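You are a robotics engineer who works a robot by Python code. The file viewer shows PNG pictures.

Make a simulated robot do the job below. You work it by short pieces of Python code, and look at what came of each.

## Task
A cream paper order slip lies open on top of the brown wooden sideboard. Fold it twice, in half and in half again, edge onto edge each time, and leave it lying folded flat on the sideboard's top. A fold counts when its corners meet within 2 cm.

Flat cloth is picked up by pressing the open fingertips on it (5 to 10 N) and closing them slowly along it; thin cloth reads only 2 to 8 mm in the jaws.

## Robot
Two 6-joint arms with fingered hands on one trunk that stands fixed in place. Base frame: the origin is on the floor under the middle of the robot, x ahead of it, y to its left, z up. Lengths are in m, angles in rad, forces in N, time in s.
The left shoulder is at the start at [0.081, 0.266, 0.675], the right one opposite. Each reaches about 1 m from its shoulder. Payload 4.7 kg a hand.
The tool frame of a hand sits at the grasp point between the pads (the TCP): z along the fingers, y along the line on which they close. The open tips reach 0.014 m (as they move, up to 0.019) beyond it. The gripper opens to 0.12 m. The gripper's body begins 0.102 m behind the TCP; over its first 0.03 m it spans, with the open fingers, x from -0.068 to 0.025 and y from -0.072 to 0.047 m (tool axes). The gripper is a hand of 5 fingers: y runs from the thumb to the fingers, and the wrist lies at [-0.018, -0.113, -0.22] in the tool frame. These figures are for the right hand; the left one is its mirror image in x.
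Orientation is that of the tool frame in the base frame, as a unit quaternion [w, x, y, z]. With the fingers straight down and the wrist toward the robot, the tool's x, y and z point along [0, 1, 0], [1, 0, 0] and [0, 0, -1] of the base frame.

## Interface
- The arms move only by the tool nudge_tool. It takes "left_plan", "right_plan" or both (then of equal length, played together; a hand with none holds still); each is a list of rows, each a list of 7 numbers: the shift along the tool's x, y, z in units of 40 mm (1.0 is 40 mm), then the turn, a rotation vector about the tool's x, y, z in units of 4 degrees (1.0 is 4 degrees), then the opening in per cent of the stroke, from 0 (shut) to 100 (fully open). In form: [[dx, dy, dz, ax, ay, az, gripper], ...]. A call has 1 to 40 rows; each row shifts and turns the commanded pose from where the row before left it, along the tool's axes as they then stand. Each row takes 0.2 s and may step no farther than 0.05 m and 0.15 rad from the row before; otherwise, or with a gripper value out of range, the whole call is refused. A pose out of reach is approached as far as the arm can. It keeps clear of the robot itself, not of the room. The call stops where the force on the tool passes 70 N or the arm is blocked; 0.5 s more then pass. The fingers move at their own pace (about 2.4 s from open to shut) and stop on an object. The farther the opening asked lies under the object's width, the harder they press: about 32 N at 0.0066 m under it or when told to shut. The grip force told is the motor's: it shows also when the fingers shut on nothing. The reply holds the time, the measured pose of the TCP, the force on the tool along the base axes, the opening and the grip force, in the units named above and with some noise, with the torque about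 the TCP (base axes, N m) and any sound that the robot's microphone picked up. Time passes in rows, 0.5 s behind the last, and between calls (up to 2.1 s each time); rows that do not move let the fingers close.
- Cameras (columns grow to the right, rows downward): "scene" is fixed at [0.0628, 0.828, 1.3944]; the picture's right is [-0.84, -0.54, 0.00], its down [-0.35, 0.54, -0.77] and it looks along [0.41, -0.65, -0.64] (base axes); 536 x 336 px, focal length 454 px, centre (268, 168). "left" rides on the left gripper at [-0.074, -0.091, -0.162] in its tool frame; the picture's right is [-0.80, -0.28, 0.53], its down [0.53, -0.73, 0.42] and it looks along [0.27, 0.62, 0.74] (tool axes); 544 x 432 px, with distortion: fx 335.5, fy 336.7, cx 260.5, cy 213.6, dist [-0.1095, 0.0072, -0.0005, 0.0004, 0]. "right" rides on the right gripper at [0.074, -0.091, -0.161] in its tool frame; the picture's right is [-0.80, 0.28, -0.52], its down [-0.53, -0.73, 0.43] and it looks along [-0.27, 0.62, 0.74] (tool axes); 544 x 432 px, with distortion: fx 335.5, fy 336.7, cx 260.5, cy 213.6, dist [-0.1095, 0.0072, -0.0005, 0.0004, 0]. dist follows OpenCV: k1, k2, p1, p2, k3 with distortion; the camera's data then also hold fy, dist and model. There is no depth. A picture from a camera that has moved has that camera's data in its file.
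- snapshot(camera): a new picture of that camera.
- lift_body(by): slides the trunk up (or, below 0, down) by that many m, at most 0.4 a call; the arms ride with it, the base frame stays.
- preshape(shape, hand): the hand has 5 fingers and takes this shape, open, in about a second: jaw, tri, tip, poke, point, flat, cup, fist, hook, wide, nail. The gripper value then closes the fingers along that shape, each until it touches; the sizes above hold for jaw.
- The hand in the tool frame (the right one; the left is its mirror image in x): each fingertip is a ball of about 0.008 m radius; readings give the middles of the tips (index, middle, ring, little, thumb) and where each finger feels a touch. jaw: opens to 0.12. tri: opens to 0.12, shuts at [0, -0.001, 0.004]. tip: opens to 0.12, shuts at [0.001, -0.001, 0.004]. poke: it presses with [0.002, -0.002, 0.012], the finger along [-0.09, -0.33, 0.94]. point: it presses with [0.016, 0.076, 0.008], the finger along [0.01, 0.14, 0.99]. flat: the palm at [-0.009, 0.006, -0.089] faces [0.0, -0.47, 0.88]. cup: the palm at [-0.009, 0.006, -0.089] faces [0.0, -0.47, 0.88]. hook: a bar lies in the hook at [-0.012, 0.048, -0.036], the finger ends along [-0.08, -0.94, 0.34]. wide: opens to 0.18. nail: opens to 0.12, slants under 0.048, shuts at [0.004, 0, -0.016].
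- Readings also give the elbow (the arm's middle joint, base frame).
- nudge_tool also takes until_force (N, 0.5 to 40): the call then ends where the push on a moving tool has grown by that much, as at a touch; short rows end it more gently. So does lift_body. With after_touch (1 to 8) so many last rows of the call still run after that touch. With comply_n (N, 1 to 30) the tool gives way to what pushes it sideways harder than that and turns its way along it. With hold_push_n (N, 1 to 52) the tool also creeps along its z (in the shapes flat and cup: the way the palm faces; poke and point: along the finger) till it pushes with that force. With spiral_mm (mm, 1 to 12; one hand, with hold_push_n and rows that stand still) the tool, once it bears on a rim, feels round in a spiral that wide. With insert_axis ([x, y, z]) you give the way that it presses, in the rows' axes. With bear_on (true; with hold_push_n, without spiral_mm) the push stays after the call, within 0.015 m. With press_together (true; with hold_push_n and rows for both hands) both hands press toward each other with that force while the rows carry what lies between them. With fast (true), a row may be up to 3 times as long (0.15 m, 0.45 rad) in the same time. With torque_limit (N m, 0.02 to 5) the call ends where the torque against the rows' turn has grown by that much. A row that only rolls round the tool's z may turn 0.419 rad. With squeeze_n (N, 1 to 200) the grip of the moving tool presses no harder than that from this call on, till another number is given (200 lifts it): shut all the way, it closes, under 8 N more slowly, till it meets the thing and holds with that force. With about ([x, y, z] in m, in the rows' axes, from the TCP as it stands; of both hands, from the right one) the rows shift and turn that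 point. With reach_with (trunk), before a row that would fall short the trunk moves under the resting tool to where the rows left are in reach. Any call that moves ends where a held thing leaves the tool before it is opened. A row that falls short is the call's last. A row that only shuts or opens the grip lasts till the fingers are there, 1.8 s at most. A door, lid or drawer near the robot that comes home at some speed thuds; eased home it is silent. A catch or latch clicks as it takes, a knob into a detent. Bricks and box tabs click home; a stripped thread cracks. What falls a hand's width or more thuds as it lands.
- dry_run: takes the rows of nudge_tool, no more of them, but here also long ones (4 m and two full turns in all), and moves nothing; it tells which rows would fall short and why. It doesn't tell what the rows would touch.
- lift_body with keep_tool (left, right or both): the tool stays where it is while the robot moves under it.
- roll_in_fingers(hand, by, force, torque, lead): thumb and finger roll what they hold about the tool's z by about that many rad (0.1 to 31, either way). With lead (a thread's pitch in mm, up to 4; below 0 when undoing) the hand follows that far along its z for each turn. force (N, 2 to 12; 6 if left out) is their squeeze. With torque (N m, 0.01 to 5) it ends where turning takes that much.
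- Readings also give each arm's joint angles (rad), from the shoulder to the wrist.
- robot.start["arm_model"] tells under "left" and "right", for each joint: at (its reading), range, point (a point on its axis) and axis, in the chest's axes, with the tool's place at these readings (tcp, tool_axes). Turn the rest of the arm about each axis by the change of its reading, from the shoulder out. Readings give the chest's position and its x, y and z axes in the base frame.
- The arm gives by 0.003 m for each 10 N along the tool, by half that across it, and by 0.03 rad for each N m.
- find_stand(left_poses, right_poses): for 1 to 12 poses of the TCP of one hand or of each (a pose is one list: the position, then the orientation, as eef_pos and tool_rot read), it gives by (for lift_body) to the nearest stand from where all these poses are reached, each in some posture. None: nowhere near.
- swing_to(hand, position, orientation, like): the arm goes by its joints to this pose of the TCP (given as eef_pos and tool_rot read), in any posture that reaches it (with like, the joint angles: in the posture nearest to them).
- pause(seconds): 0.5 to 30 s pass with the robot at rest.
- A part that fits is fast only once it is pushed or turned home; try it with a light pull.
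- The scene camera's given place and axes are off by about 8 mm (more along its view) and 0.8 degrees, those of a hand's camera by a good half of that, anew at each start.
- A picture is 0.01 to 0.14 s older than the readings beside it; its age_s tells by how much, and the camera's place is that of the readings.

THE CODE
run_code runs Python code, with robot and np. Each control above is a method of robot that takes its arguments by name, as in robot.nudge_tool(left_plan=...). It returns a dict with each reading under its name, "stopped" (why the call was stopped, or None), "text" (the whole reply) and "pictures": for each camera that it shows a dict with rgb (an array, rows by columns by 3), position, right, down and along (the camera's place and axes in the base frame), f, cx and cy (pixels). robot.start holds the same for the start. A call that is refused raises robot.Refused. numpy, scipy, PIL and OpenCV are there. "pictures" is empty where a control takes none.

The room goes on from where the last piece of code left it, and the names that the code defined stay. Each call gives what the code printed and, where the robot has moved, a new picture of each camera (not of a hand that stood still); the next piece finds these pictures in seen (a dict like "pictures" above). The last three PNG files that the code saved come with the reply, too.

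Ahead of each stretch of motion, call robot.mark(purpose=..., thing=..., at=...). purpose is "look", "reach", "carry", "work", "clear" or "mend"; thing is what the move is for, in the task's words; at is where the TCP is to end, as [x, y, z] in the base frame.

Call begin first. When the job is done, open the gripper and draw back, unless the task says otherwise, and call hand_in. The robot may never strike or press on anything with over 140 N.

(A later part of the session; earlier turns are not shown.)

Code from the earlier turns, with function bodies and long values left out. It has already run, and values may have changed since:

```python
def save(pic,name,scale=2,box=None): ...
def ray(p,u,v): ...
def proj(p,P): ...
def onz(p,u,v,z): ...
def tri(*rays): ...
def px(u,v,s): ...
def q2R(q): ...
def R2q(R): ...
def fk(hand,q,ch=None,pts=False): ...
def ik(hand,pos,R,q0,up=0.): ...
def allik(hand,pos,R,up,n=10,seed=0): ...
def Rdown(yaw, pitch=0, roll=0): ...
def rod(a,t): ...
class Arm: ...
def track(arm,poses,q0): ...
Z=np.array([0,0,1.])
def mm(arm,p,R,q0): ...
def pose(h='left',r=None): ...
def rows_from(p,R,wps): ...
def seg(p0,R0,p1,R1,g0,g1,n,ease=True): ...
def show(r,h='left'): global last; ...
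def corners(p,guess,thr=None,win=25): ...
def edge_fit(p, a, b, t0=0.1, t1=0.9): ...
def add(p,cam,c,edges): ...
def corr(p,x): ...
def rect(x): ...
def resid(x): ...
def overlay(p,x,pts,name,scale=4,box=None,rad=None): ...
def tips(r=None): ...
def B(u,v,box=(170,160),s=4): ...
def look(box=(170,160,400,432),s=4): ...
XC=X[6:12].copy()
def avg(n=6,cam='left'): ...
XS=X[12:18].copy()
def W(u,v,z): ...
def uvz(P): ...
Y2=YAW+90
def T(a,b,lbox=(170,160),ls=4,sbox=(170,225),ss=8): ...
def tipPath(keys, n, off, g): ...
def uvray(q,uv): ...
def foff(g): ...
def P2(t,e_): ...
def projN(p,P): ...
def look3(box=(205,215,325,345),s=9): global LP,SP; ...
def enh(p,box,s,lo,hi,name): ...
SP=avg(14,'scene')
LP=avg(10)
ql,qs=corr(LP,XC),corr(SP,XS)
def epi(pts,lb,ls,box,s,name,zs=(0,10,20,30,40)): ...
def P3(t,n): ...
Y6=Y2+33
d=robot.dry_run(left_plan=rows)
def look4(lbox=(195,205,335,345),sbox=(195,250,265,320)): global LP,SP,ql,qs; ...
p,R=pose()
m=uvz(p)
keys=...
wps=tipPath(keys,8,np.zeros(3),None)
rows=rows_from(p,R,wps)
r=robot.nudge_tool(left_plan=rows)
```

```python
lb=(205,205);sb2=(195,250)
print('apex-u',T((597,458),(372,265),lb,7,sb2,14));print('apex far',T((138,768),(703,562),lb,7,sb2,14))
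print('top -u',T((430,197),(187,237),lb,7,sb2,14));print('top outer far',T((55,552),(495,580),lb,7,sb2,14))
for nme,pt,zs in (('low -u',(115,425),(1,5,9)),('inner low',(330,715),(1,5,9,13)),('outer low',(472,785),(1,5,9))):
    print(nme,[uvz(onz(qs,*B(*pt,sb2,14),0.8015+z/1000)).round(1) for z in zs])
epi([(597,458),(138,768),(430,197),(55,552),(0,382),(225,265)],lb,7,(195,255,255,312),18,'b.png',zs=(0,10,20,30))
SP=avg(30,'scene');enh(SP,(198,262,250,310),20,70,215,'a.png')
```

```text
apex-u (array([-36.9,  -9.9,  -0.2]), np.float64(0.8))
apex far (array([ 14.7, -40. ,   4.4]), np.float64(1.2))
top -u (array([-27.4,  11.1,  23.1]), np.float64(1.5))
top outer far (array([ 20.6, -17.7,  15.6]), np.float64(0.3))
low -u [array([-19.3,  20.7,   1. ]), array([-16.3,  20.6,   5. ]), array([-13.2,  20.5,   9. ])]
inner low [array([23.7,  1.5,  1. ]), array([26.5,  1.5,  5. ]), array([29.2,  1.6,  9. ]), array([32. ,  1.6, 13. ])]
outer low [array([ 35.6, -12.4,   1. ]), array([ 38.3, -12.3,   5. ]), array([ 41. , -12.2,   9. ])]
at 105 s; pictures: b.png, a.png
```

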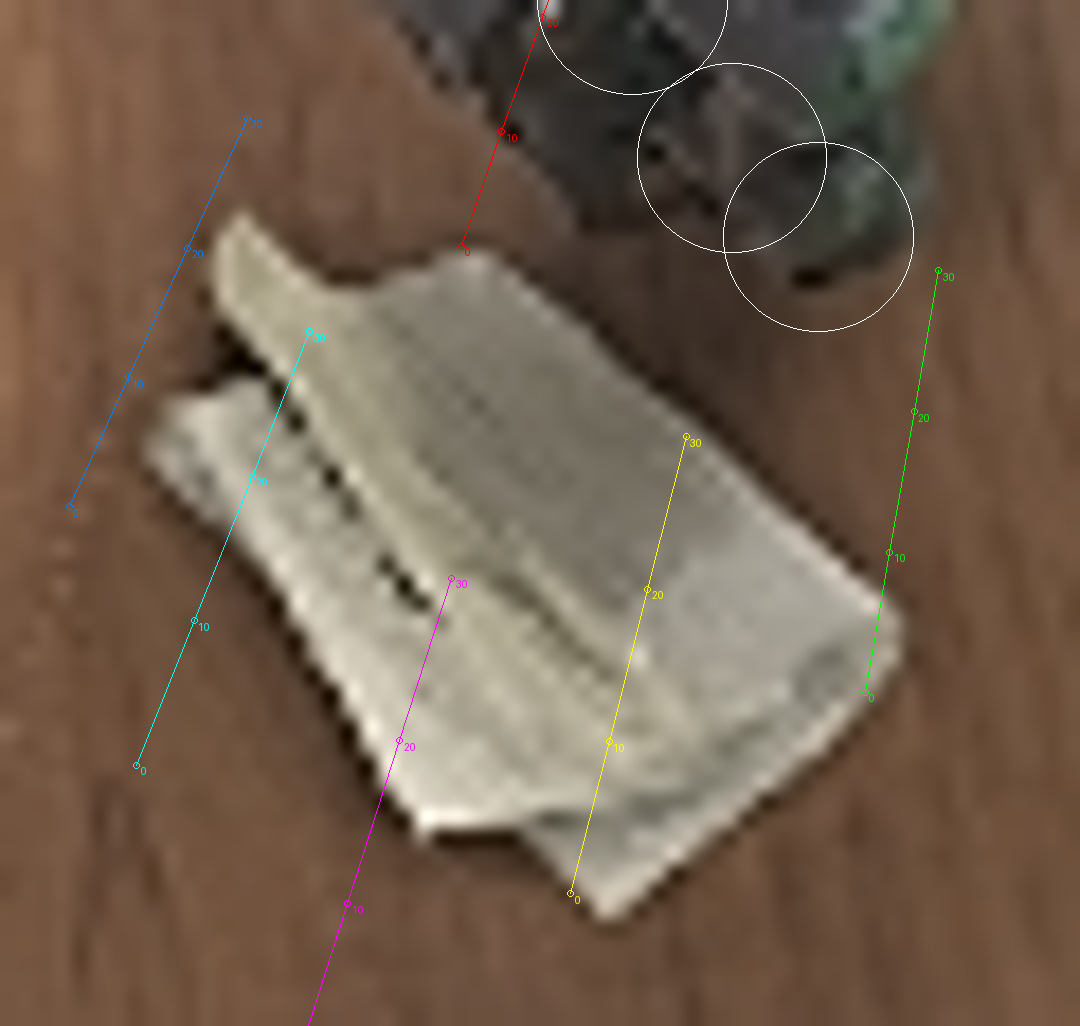

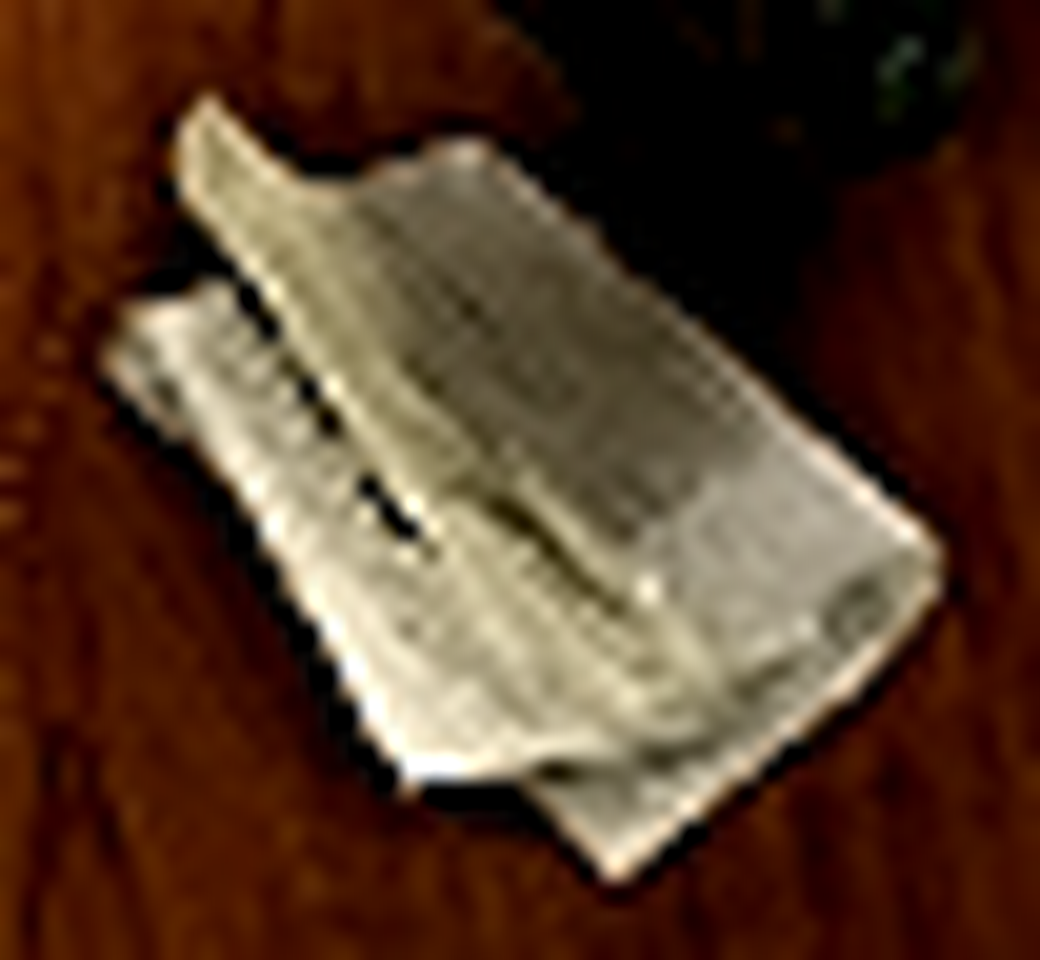

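```python
A0=np.array([-36.9,-9.9]);ang=30.3;dd=np.array([np.cos(np.radians(ang)),-np.sin(np.radians(ang))]);nn=np.array([-dd[1],dd[0]])
p,R=pose();m=uvz(p+R@foff(25));Y7=Y2+27
print('now t,n',(m[:2]-A0)@dd,(m[:2]-A0)@nn)
keys=[(*m,Y6-14,-4,-6,25),(*P3(30,9),44,Y7-2,0,-4,25),(*P3(31,19),32,Y7,3,-4,25),(*P3(31,26),21,Y7,5,-5,25),(*P3(31,29),13,Y7,6,-6,25)]
wps=tipPath(keys,12,foff,None);rows=rows_from(p,R,wps)
d=robot.dry_run(left_plan=rows);print(d['text'][:60])
if d['text'].startswith('every'):
    robot.mark(purpose='work',thing='order slip, press the folded edges flat',at=(wps[-1][0]-Z*0.005).tolist())
    r=robot.nudge_tool(left_plan=rows);show(r);print([uvz(t) for t in tips()])
    look4((195,205,335,345),(185,250,255,320))
```

```text
now t,n 25.60383786840142 -3.9163862190076553
every row is in reach
left fingertips at the last pose, as n
t 108.2 stopped None
   left_eef_pos: [0.3681, 0.4968, 0.823]
   left_tool_rot: [0.045, 0.159, 0.984, -0.06]
   left_ft_force: [0.0, -0.5, -0.4]
   left_ft_torque: [0.03, -0.01, 0.0]
   left_finger_gap: 0.0313
   left_grasp_force: 0.1
   left_shape: jaw
   left_fingertips: [[-0.0074, 0.0231, 0.0043], [0.0132, 0.024, 0.0034], [0.0326, 0.0248, 0.0006], [0.0508, 0.0272, -0.0139], [0.0, -0.0251, 0.0038]]
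   left_joint angles: [-0.278, 0.543, 0.0, 2.21, 0.019, -1.686, 1.426]
   left_elbow: [-0.0182, 0.4827, 0.9867]
   left joints allow a turn about the tool's z of: [3.665, -0.349]
   trunk travel left (down, up): [-0.823, 0.117]
   chest position: [0.0038, 0.0016, 1.3464]
[array([-16.0099,   8.8937,  15.6465]), array([ 2.6944,  0.2851, 14.2237]), array([20.5673, -7.7797, 14.8191]), array([ 39.7758, -13.3679,  26.9459]), array([-31.0398, -37.2607,  20.3496])]
at 108 s; pictures: scene, left, b.png, a.png
```

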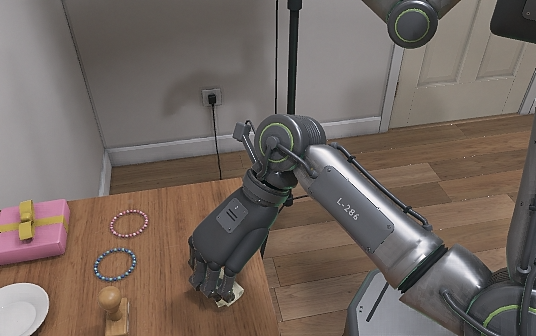

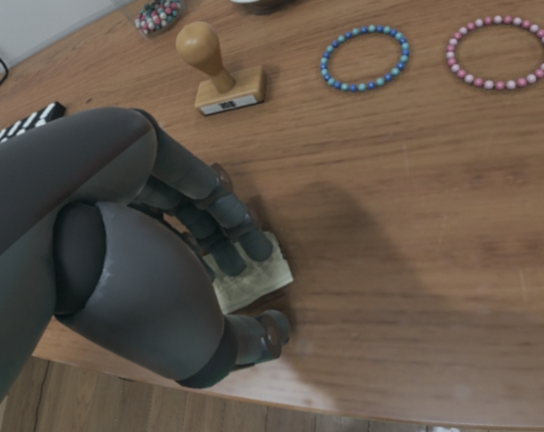

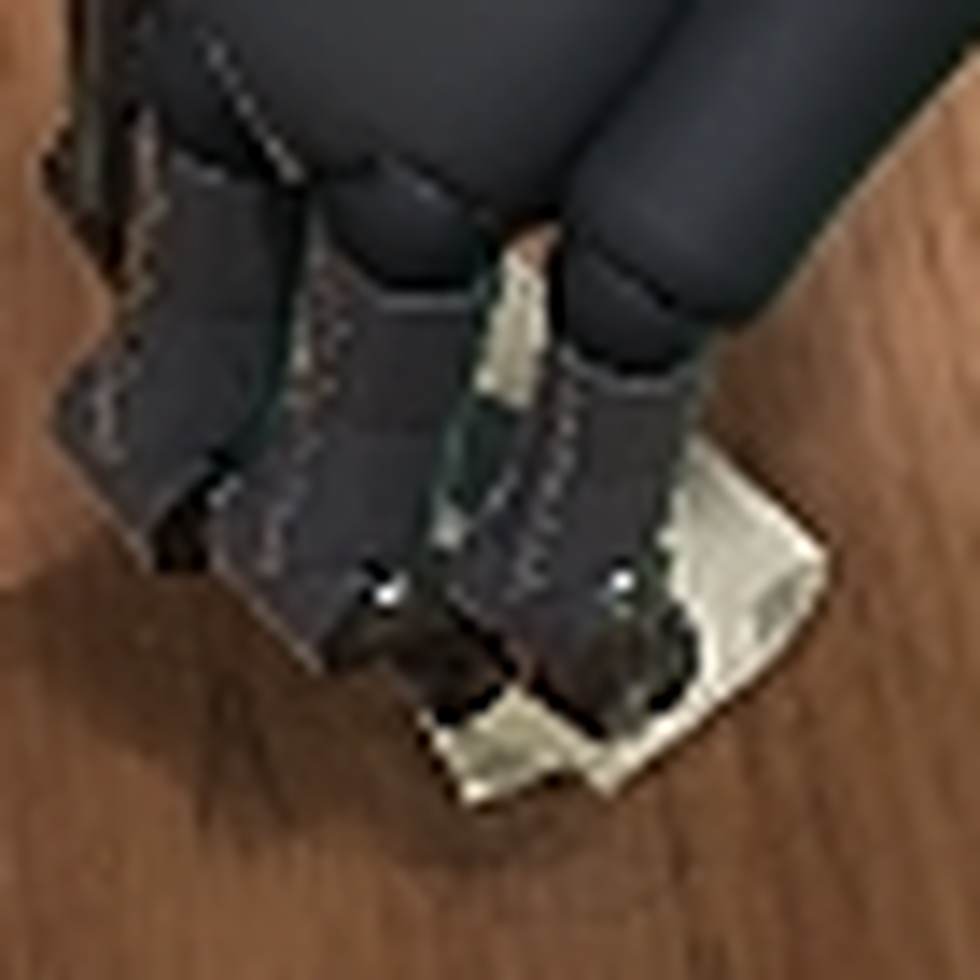

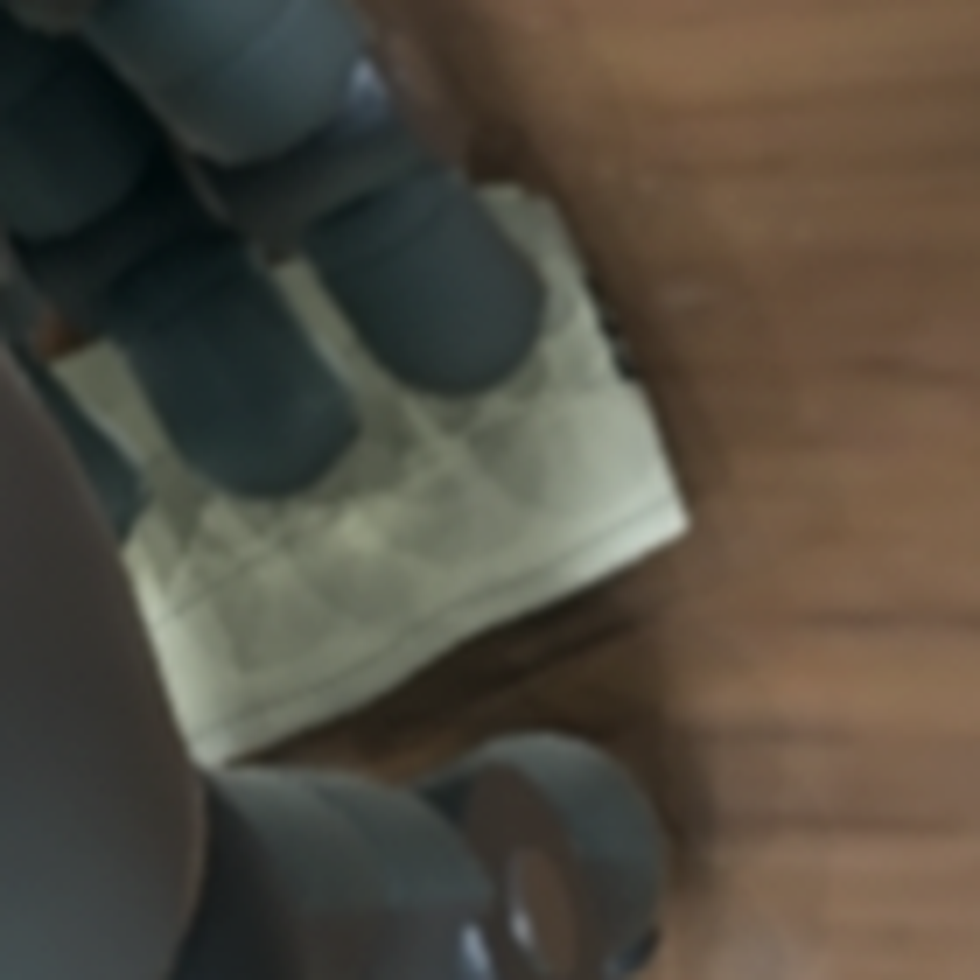

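```python
rows=[[0,0,0.04,0,0,0,25]]*2+[[0,0,0,0,0,0,25]]*20
r=robot.nudge_tool(left_plan=rows,hold_push_n=25,bear_on=True);show(r);print([uvz(t) for t in tips()])
look4((195,205,335,345),(185,250,255,320))
```

```text
t 113.1 stopped None
   left_eef_pos: [0.3686, 0.4949, 0.8172]
   left_tool_rot: [0.044, 0.16, 0.985, -0.049]
   left_ft_force: [-3.2, 1.7, 24.3]
   left_mean force: [-2.48, 2.72, 24.33]
   left_still pressing with: 25
   left_ft_torque: [0.6, 0.19, 0.08]
   left_finger_gap: 0.0304
   left_grasp_force: 0.1
   left_shape: jaw
   left_fingertips: [[-0.0065, 0.0238, 0.0049], [0.0134, 0.0229, 0.0033], [0.0327, 0.0246, 0.0], [0.0508, 0.0272, -0.0139], [0.0, -0.0251, 0.0038]]
   left_touch: [-, [0.0186, 0.0203, 0.0141], -, -, -]
   left_joint angles: [-0.272, 0.508, 0.0, 2.187, -0.033, -1.67, 1.396]
   left_elbow: [-0.0184, 0.4748, 0.9813]
   left joints allow a turn about the tool's z of: [3.665, -0.524]
   trunk travel left (down, up): [-0.823, 0.117]
   chest position: [0.0009, 0.0003, 1.3464]
[array([-16.6181,   8.211 ,   9.5457]), array([ 0.7751, -1.6234,  9.1694]), array([19.0251, -8.8256, 10.3254]), array([ 37.9822, -14.3951,  22.0381]), array([-32.7069, -38.2213,  14.0021])]
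at 113 s; pictures: scene, left, b.png, a.png
```

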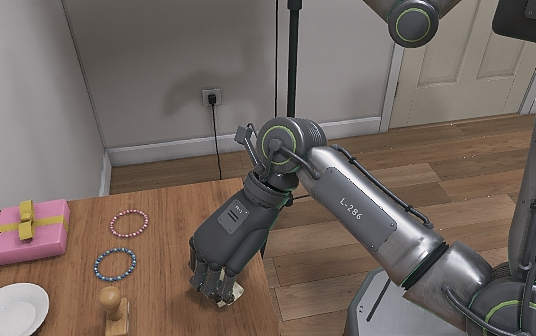

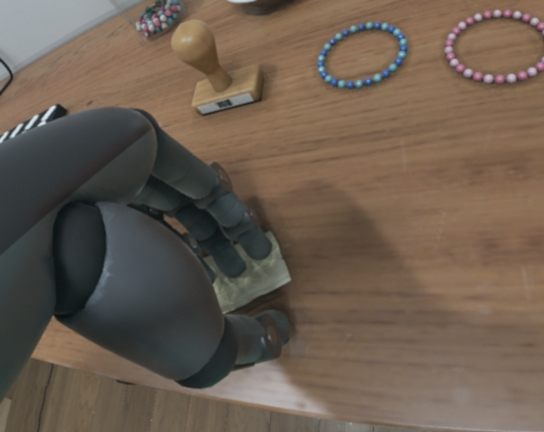

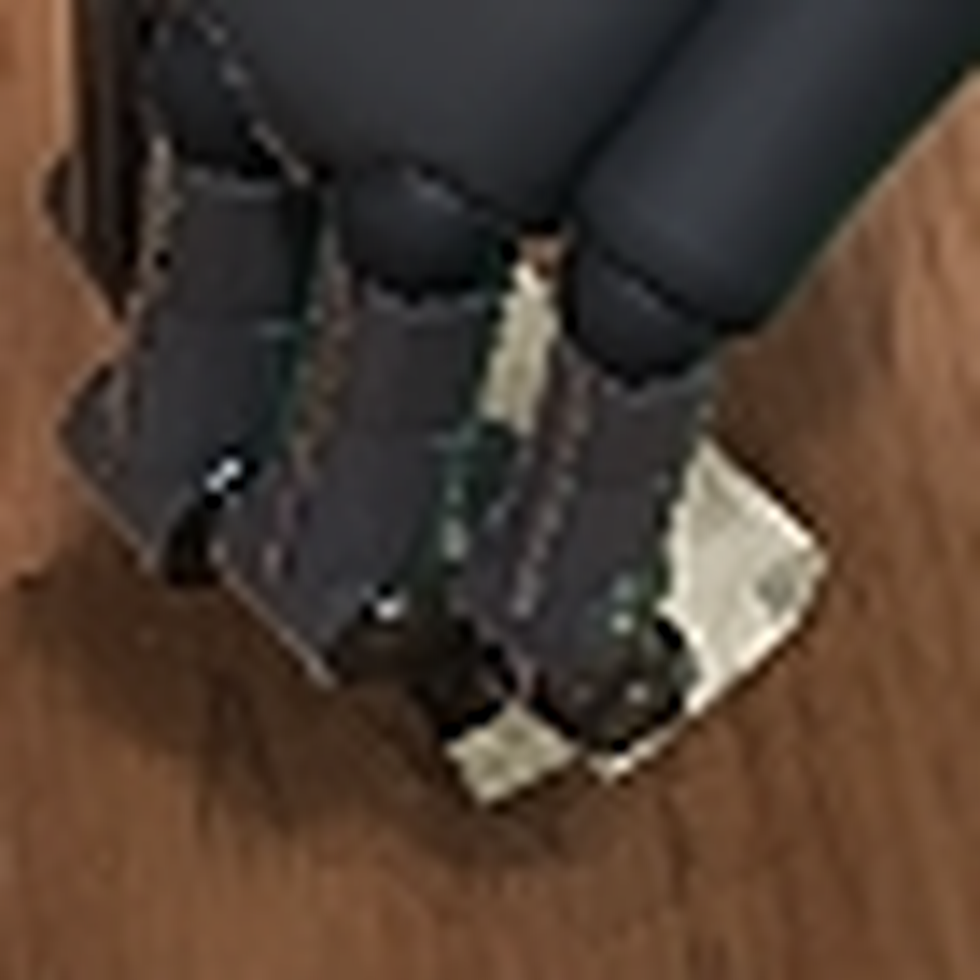

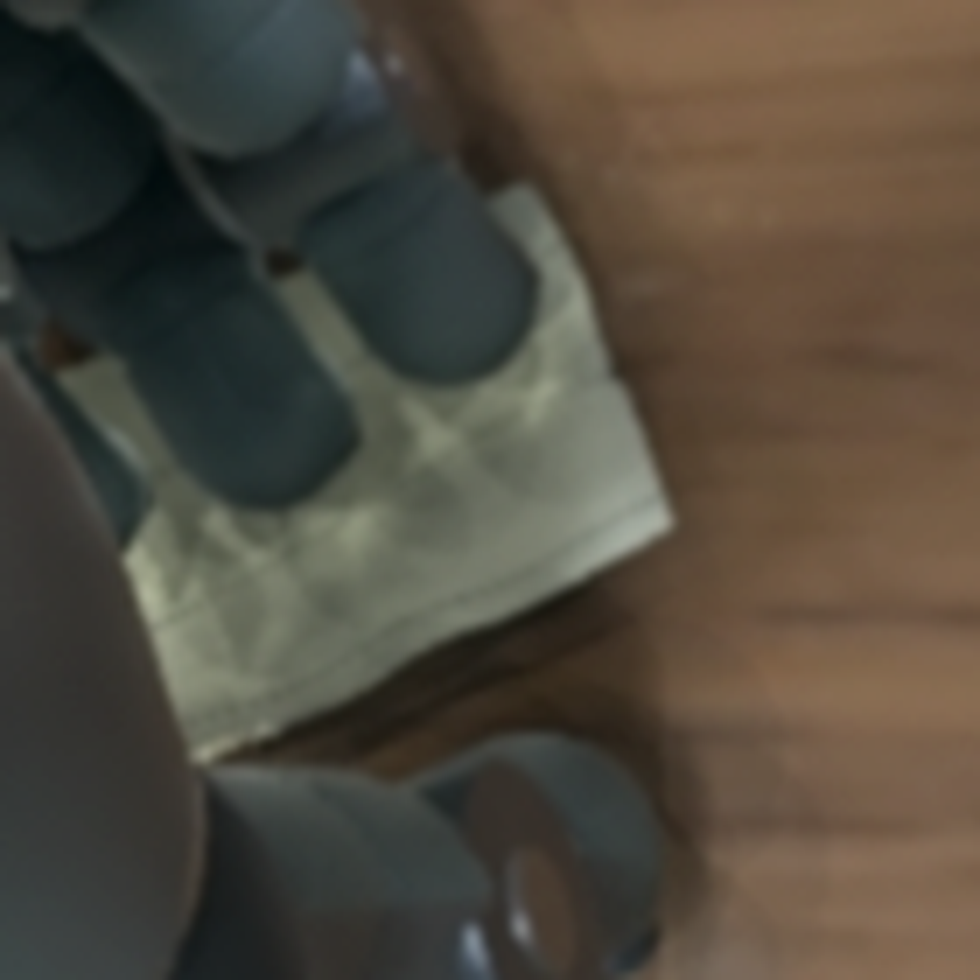

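```python
p,R=pose();m=uvz(p)
keys=[(*m,Y7,6,-6,25),(m[0]-1,m[1]-2,m[2]+20,Y7,5,-6,25),(m[0],m[1]-3,m[2]+46,Y7-10,2,-6,40),(m[0]+4,m[1]+4,m[2]+68,Y7-24,0,-6,62)]
wps=tipPath(keys,9,np.zeros(3),None);rows=rows_from(p,R,wps);print(robot.dry_run(left_plan=rows)['text'][:60])
robot.mark(purpose='clear',thing='order slip, after pressing its edges',at=wps[-1][0].tolist())
r=robot.nudge_tool(left_plan=rows);show(r);print([uvz(t) for t in tips()])
look4((205,215,345,355),(190,250,260,320))
```

```text
every row is in reach
left fingertips at the last pose, as n
t 115.5 stopped None
   left_eef_pos: [0.3686, 0.502, 0.8756]
   left_tool_rot: [0.05, 0.361, 0.931, -0.031]
   left_ft_force: [0.4, 0.3, 0.5]
   left_ft_torque: [0.0, -0.02, -0.06]
   left_finger_gap: 0.0706
   left_grasp_force: 0.0
   left_shape: jaw
   left_fingertips: [[-0.0071, 0.0456, 0.0056], [0.0126, 0.0445, 0.0053], [0.0333, 0.0456, 0.0009], [0.0499, 0.0451, -0.0131], [0.0007, -0.0461, 0.0034]]
   left_joint angles: [-0.368, 0.75, 0.0, 2.33, 0.18, -1.466, 1.239]
   left_elbow: [-0.0438, 0.5522, 1.0483]
   left joints allow a turn about the tool's z of: [3.142, -0.524]
   trunk travel left (down, up): [-0.823, 0.117]
   chest position: [0.0039, 0.003, 1.3461]
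[array([-21.1486,  35.0152,  68.3728]), array([-1.6339, 32.8344, 66.4207]), array([19.4666, 32.8575, 68.3773]), array([37.5336, 31.6566, 80.3753]), array([-18.0204, -56.9311,  71.639 ])]
at 115 s; pictures: scene, left, b.png, a.png
```

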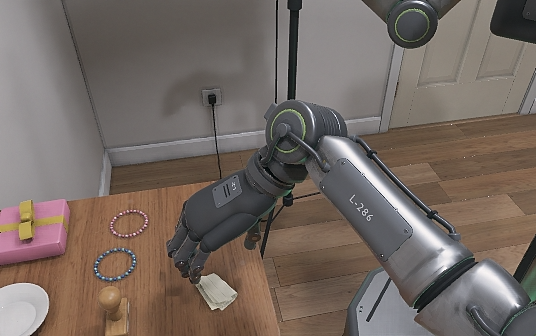

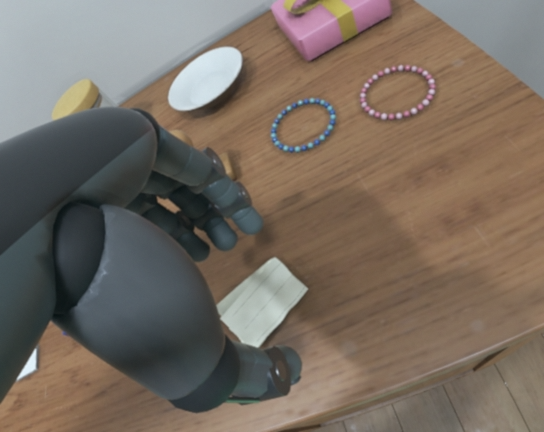

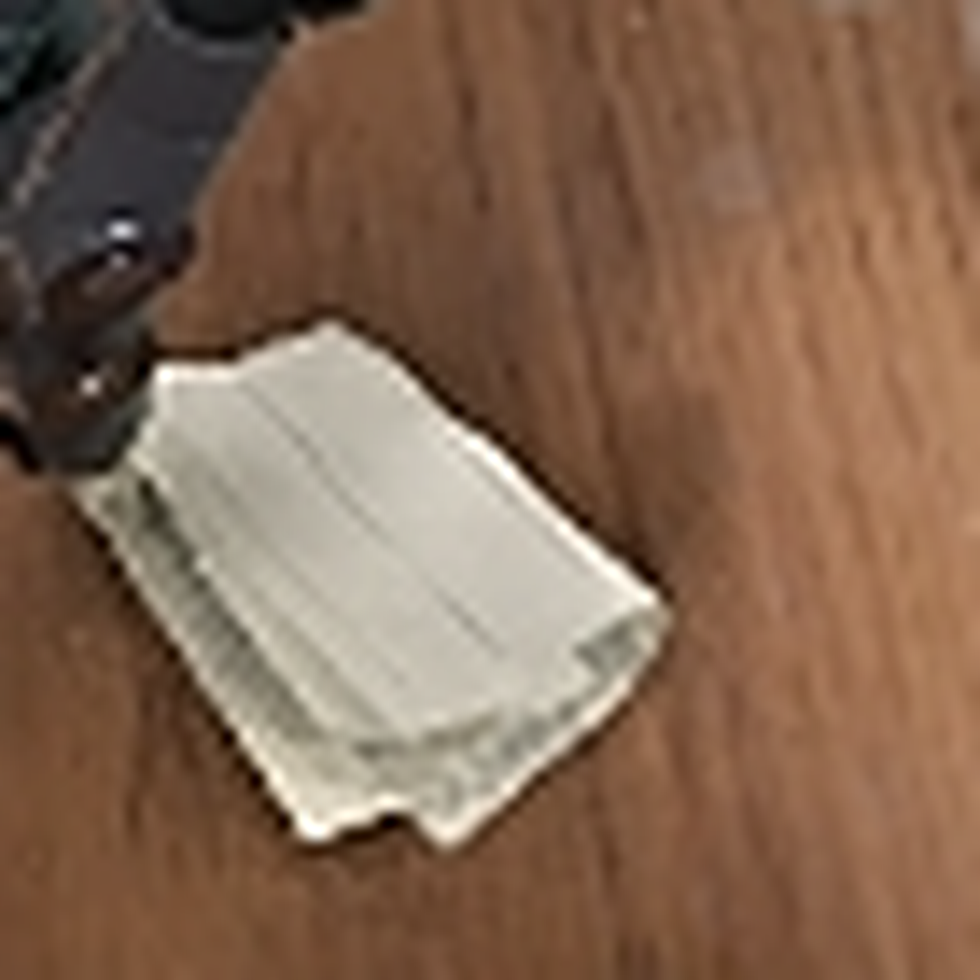

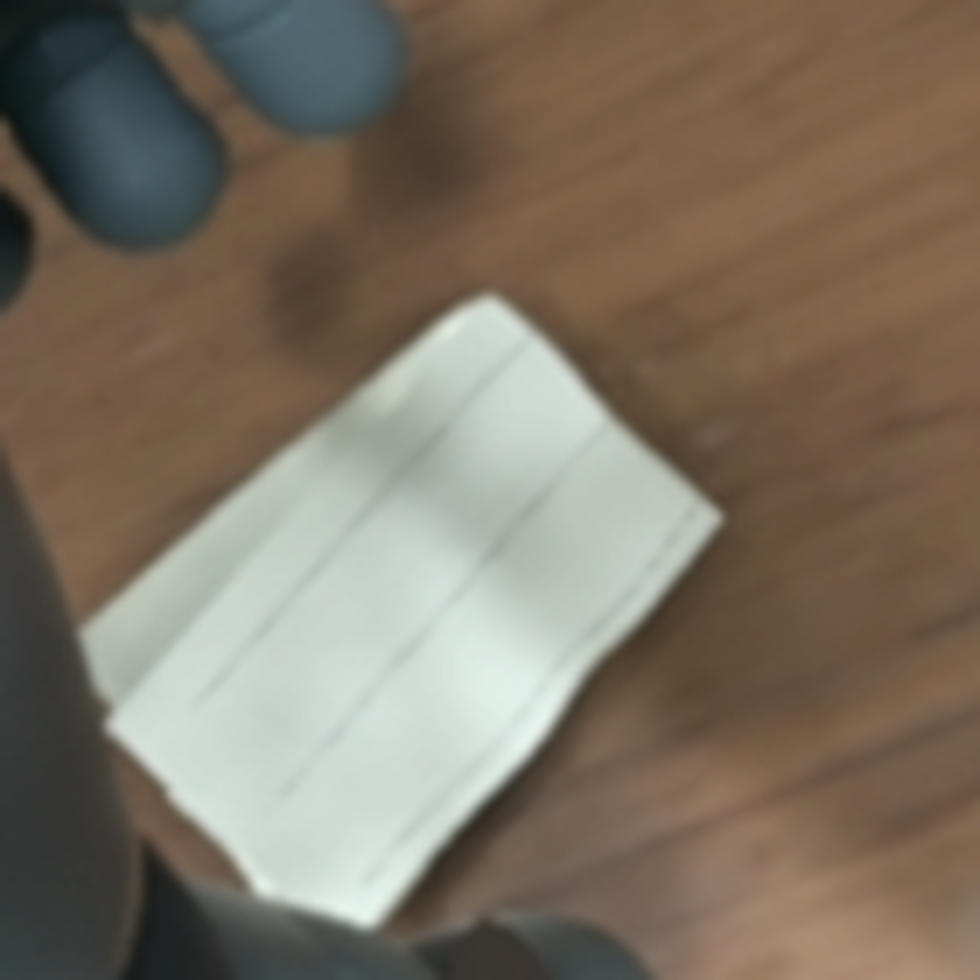

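```python
lb=(205,215);sb2=(190,250)
SP=avg(30,'scene')
print('apex-u',T((725,518),(330,322),lb,7,sb2,14));print('apex far',T((368,928),(668,612),lb,7,sb2,14))
print('top -u',T((490,290),(160,370),lb,7,sb2,14));print('top outer far',T((105,722),(400,738),lb,7,sb2,14));print('top inner far',T((80,632),(320,742),lb,7,sb2,14))
for nme,pt,zs in (('low -u',(75,490),(1,5,9)),('inner low',(310,842),(1,5,9,13)),('outer low',(447,850),(1,5,9))):
    print(nme,[uvz(onz(qs,*B(*pt,sb2,14),0.8015+z/1000)).round(1) for z in zs])
epi([(725,518),(368,928),(490,290),(105,722),(80,632)],lb,7,(190,265,245,318),20,'b.png',zs=(0,5,10,15,20))
enh(SP,(192,268,242,316),21,110,220,'a.png')
```

```text
apex-u (array([-30.8,   3.4,   0.4]), np.float64(0.4))
apex far (array([ 18.8, -26.6,   5.2]), np.float64(2.3))
top -u (array([-17. ,  26.1,  18.7]), np.float64(4.6))
top outer far (array([37.5,  2.5, 17.4]), np.float64(0.6))
top inner far (array([37.4, 11.5, 19.8]), np.float64(1.4))
low -u [array([-13.1,  33.7,   1. ]), array([-10.1,  33.5,   5. ]), array([-7.1, 33.3,  9. ])]
inner low [array([37.4, 12.8,  1. ]), array([40. , 12.8,  5. ]), array([42.7, 12.7,  9. ]), array([45.4, 12.7, 13. ])]
outer low [array([41.4, -1.4,  1. ]), array([44. , -1.3,  5. ]), array([46.7, -1.3,  9. ])]
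at 115 s; pictures: b.png, a.png
```

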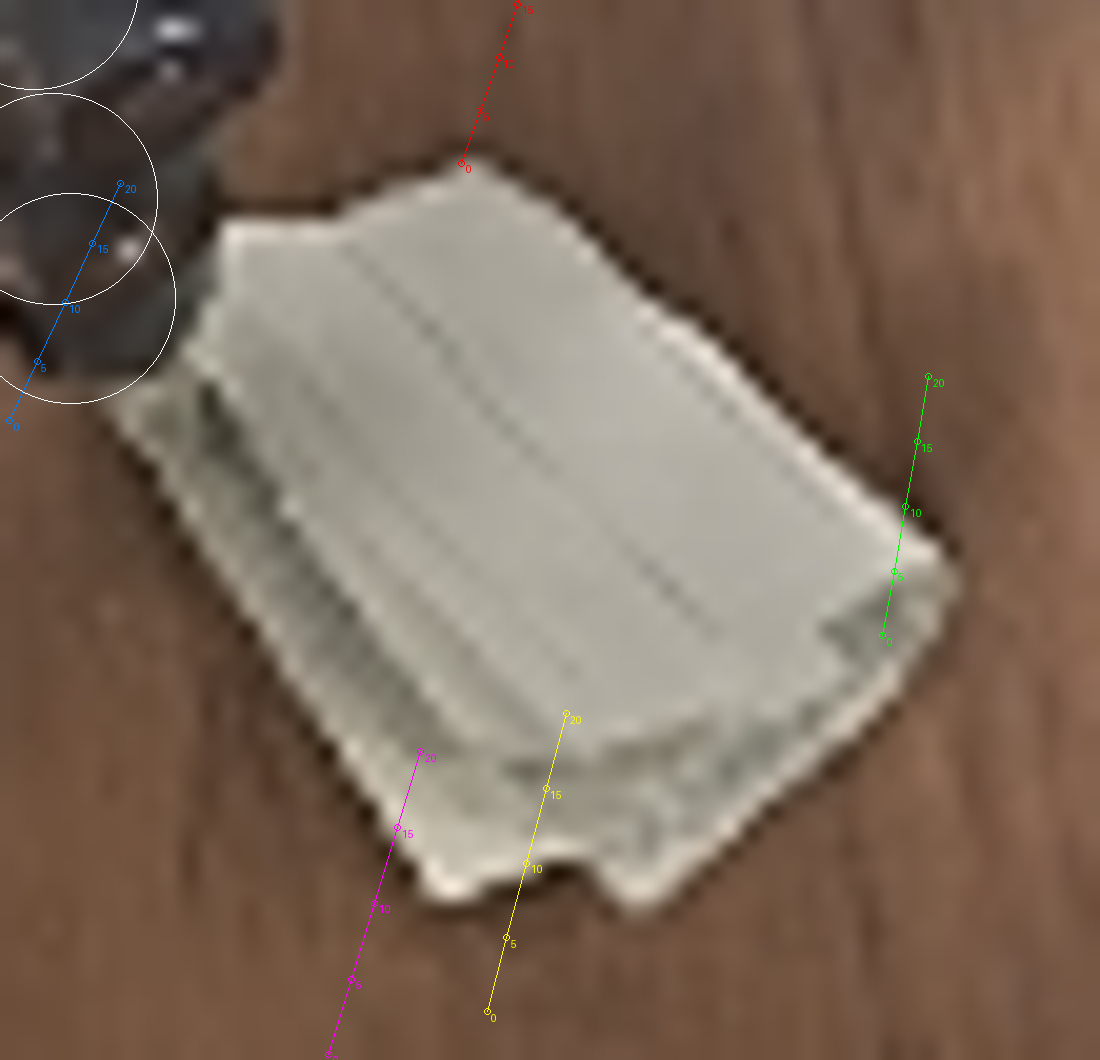

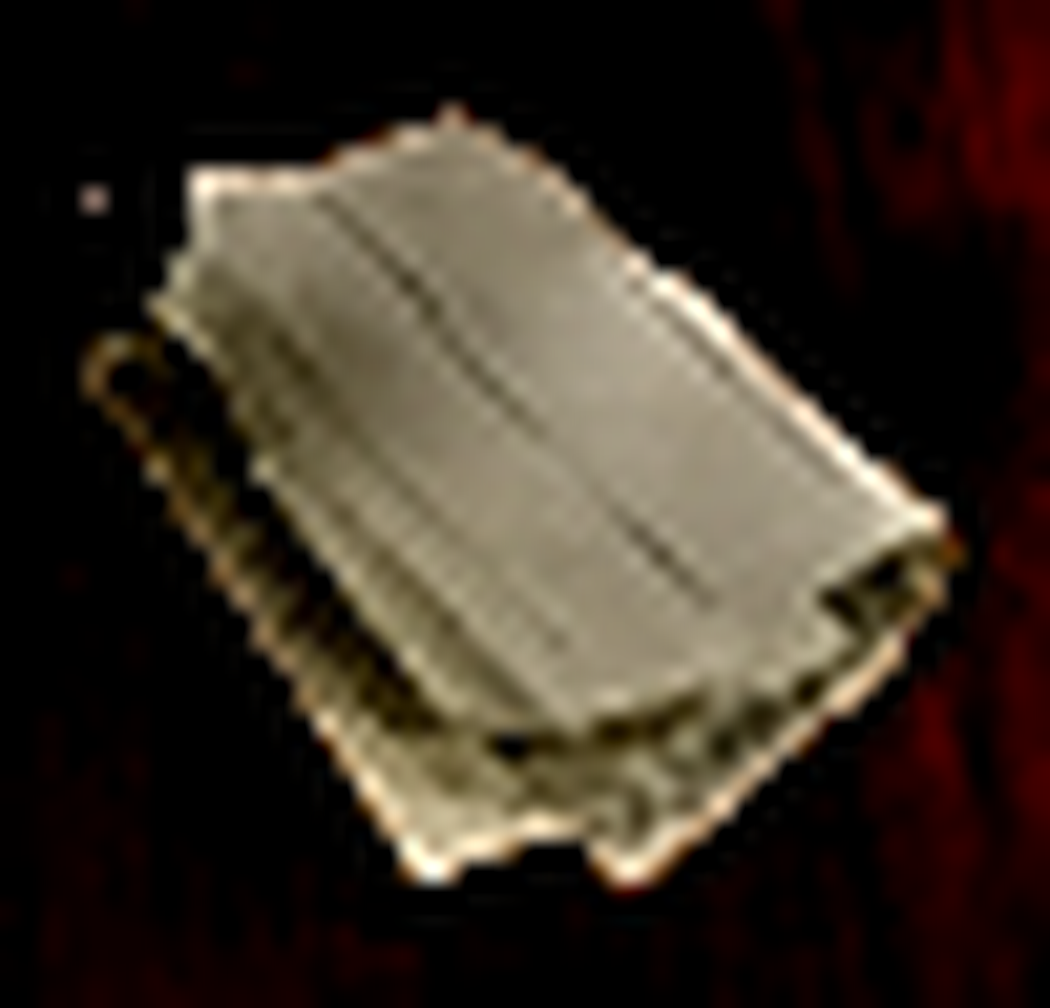

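```python
A0=np.array([-30.8,3.4]);ang=32;dd=np.array([np.cos(np.radians(ang)),-np.sin(np.radians(ang))]);nn=np.array([-dd[1],dd[0]])
def tn(P): a=uvz(P) if abs(P[2]-0.8)<0.5 and abs(P[0])<1 else np.array(P);return np.array([(a[:2]-A0)@dd,(a[:2]-A0)@nn,a[2]]).round(1)
def ioff(g): return np.array([-0.007,0.0085+0.000595*g,0.0048])
p,R=pose();m=uvz(p+R@ioff(62));Y8=Y2+30
keys=[(*m,Y7-24,0,-6,62),(10,29,54,Y2+15,1,-3,47),(*P3(46,46),38,Y8-2,2,1,37),(*P3(47,45.5),26,Y8,3,2,35)]
wps=tipPath(keys,10,ioff,None);rows=rows_from(p,R,wps)
d=robot.dry_run(left_plan=rows);print(d['text'][:100])
if d['text'].startswith('every'):
    robot.mark(purpose='work',thing='order slip, square the folded edges',at=(wps[-1][0]-Z*0.016).tolist())
    r=robot.nudge_tool(left_plan=rows);show(r);print([tn(t) for t in tips()])
    look4((205,205,365,365),(190,255,260,325))
```

```text
every row is in reach
left fingertips at the last pose, as now bent (base frame): [[0.359, 0.571, 0.
t 117.9 stopped None
   left_eef_pos: [0.3406, 0.5299, 0.8327]
   left_tool_rot: [-0.02, 0.133, 0.991, -0.024]
   left_ft_force: [-0.1, -0.9, -0.3]
   left_ft_torque: [0.01, -0.01, -0.03]
   left_finger_gap: 0.0432
   left_grasp_force: 0.0
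   left_shape: jaw
   left_fingertips: [[-0.0073, 0.03, 0.0043], [0.0132, 0.0307, 0.0049], [0.0328, 0.0298, 0.0004], [0.0502, 0.0337, -0.0126], [0.0, -0.0302, 0.0033]]
   left_joint angles: [-0.269, 0.588, 0.0, 2.208, -0.016, -1.826, 1.403]
   left_elbow: [-0.0132, 0.5039, 1.0005]
   left joints allow a turn about the tool's z of: [3.491, -0.175]
   trunk travel left (down, up): [-0.823, 0.117]
   chest position: [0.0041, 0.0028, 1.3461]
[array([45.9, 45.9, 25.1]), array([66.4, 47.3, 25.1]), array([85.8, 47.2, 30.3]), array([102.6,  52.3,  43.7]), array([ 55. , -13.9,  29.5])]
at 118 s; pictures: scene, left, b.png, a.png
```

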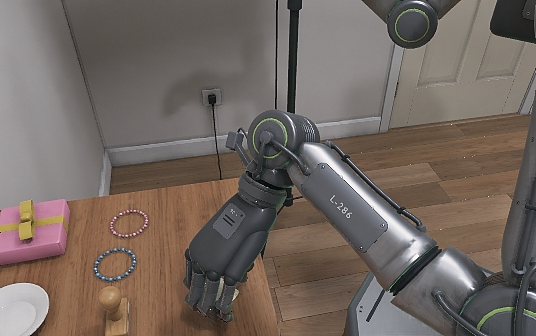

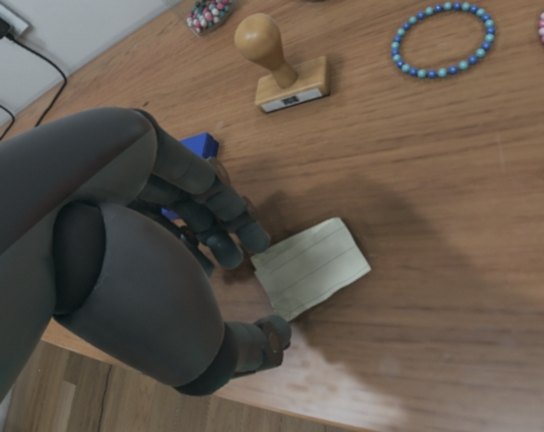

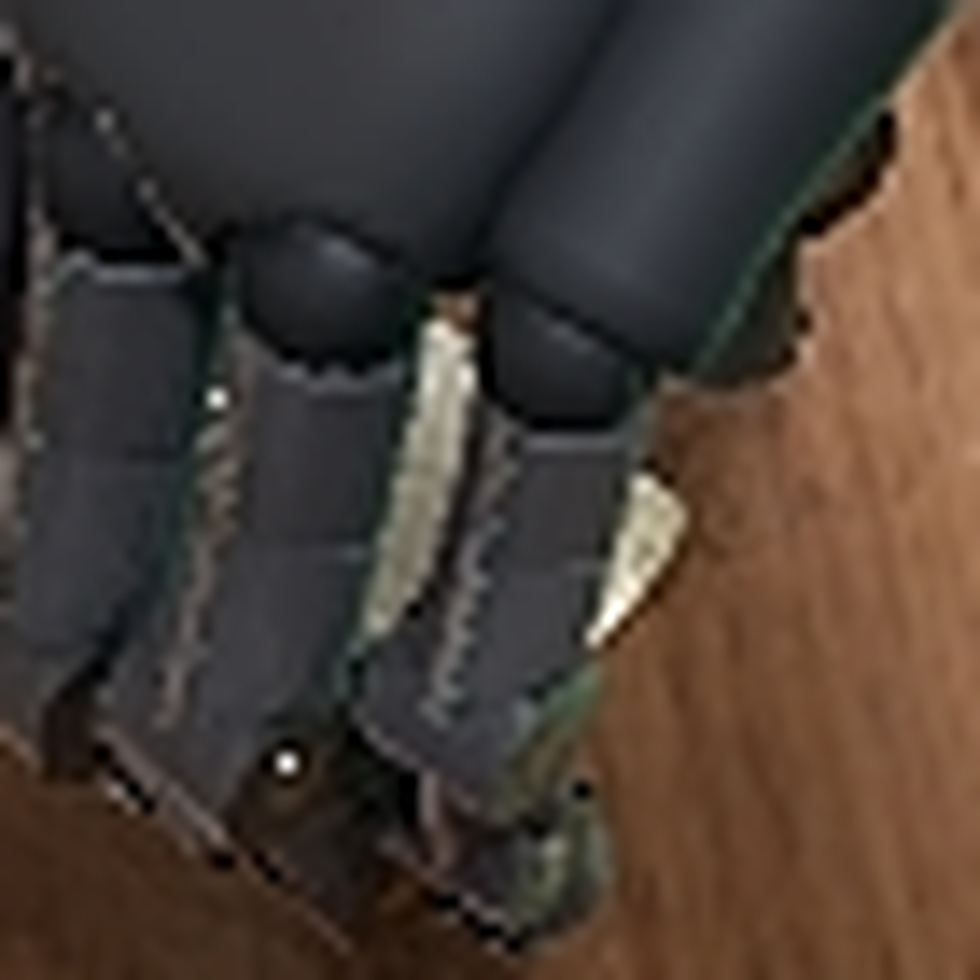

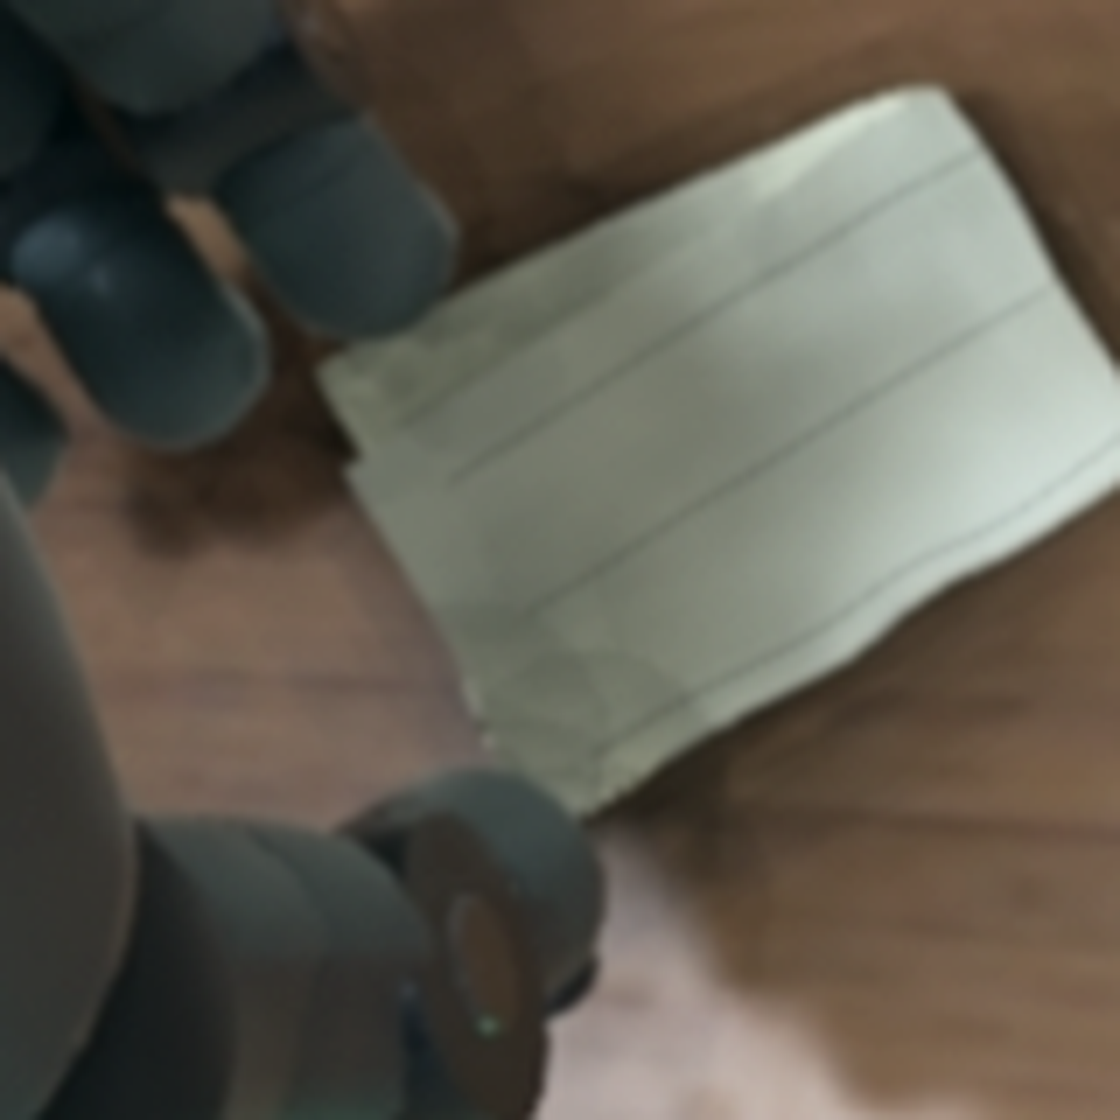

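```python
lb=(205,205)
for nme,pt in (('inner top',(317,370)),('outer top',(343,468)),('inner edge',(450,297)),('top -u',(940,87))):
    print(nme,[(uvz(onz(ql,*B(*pt,lb,7),0.8015+z/1000)).round(1)[:2],tn(onz(ql,*B(*pt,lb,7),0.8015+z/1000))) for z in (10,14,18)])
print('apex',[tn(onz(ql,*B(*pt,lb,7),0.8055)) for pt in ((590,815),(850,660),(1118,490))])
print('idx',tn(onz(ql,*B(365,255,lb,7),0.8015+.0251)),'th',tn(onz(ql,*B(485,895,lb,7),0.8015+.0295)))
```

```text
inner top [(array([43.1,  9.7]), array([59.3, 44.4, 10. ])), (array([40.1,  8.5]), array([57.4, 41.9, 14. ])), (array([37.2,  7.3]), array([55.6, 39.4, 18. ]))]
outer top [(array([38.5,  0.3]), array([60.4, 34.1, 10. ])), (array([35.7, -0.7]), array([58.5, 31.8, 14. ])), (array([32.9, -1.6]), array([56.6, 29.5, 18. ]))]
inner edge [(array([29.2, 16.3]), array([44.1, 42.8, 10. ])), (array([26.6, 15. ]), array([42.6, 40.3, 14. ])), (array([24. , 13.7]), array([41. , 37.8, 18. ]))]
top -u [(array([-17. ,  32.9]), array([-3.9, 32.3, 10. ])), (array([-18.6,  31.2]), array([-4.3, 30. , 14. ])), (array([-20.1,  29.5]), array([-4.8, 27.8, 18. ]))]
apex [array([53.4, -3.7,  4. ]), array([27.1, -3.7,  4. ]), array([ 1.4, -3.2,  4. ])]
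idx [44.  41.8 25.1] th [ 52.8 -13.8  29.5]
at 118 s; pictures: none, as the robot has not moved
```

```python
p,R=pose();m=uvz(p+R@ioff(35));t_=m[:2]+2.0*nn
keys=[(*m,Y8,3,2,35),(*t_,18,Y8,1.5,2,38.5),(*t_,10.5,Y8,0.3,2,38.5)]
r=robot.nudge_tool(left_plan=rows_from(p,R,tipPath(keys,6,ioff,None)),squeeze_n=10);last=r;print([tn(t) for t in tips()],r['left_ft_force'])
enh(avg(5),(205,205,365,365),7,10,210,'c.png')
rows=[[0,0,0,0,0,0,38.5]]*4+[[0,0,0,0,0,0,g] for g in (35.5,33,30.5,30.5)]
r=robot.nudge_tool(left_plan=rows,hold_push_n=4,bear_on=True);show(r);print([tn(t) for t in tips()])
look4((205,205,365,365),(190,255,260,325))
```

```text
[array([45.8, 46.3,  9. ]), array([66. , 48.5, 10.2]), array([86.2, 49. , 15.5]), array([102.2,  52.3,  29.7]), array([ 55.5, -16.5,  12.1])] [0.1, -0.3, 0.3]
t 121.9 stopped None
   left_eef_pos: [0.3402, 0.5295, 0.8143]
   left_tool_rot: [-0.014, 0.136, 0.991, 0.002]
   left_ft_force: [-0.2, 0.1, 7.3]
   left_mean force: [0.25, 0.83, 3.13]
   left_still pressing with: 4
   left_ft_torque: [0.15, -0.1, -0.02]
   left_finger_gap: 0.0297
   left_grasp_force: 1.2
   left_shape: jaw
   left_fingertips: [[-0.0072, 0.0225, 0.0043], [0.0133, 0.0229, 0.004], [0.0332, 0.0185, -0.0002], [0.0501, 0.0224, -0.0135], [0.0, -0.0201, 0.0021]]
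   left_touch: [[-0.0116, 0.0229, 0.0142], -, -, -, -]
   left_joint angles: [-0.286, 0.511, 0.0, 2.171, -0.141, -1.752, 1.349]
   left_elbow: [-0.0221, 0.4757, 0.9825]
   left joints allow a turn about the tool's z of: [3.491, -0.349]
   trunk travel left (down, up): [-0.823, 0.117]
   chest position: [0.0023, 0.0018, 1.3469]
[array([46.3, 38.2,  8.3]), array([66.8, 39.3,  9.2]), array([86.7, 35.7, 13.9]), array([103.1,  40.2,  27.7]), array([55. , -4.1, 10.7])]
at 122 s; pictures: scene, left, c.png, b.png, a.png
```

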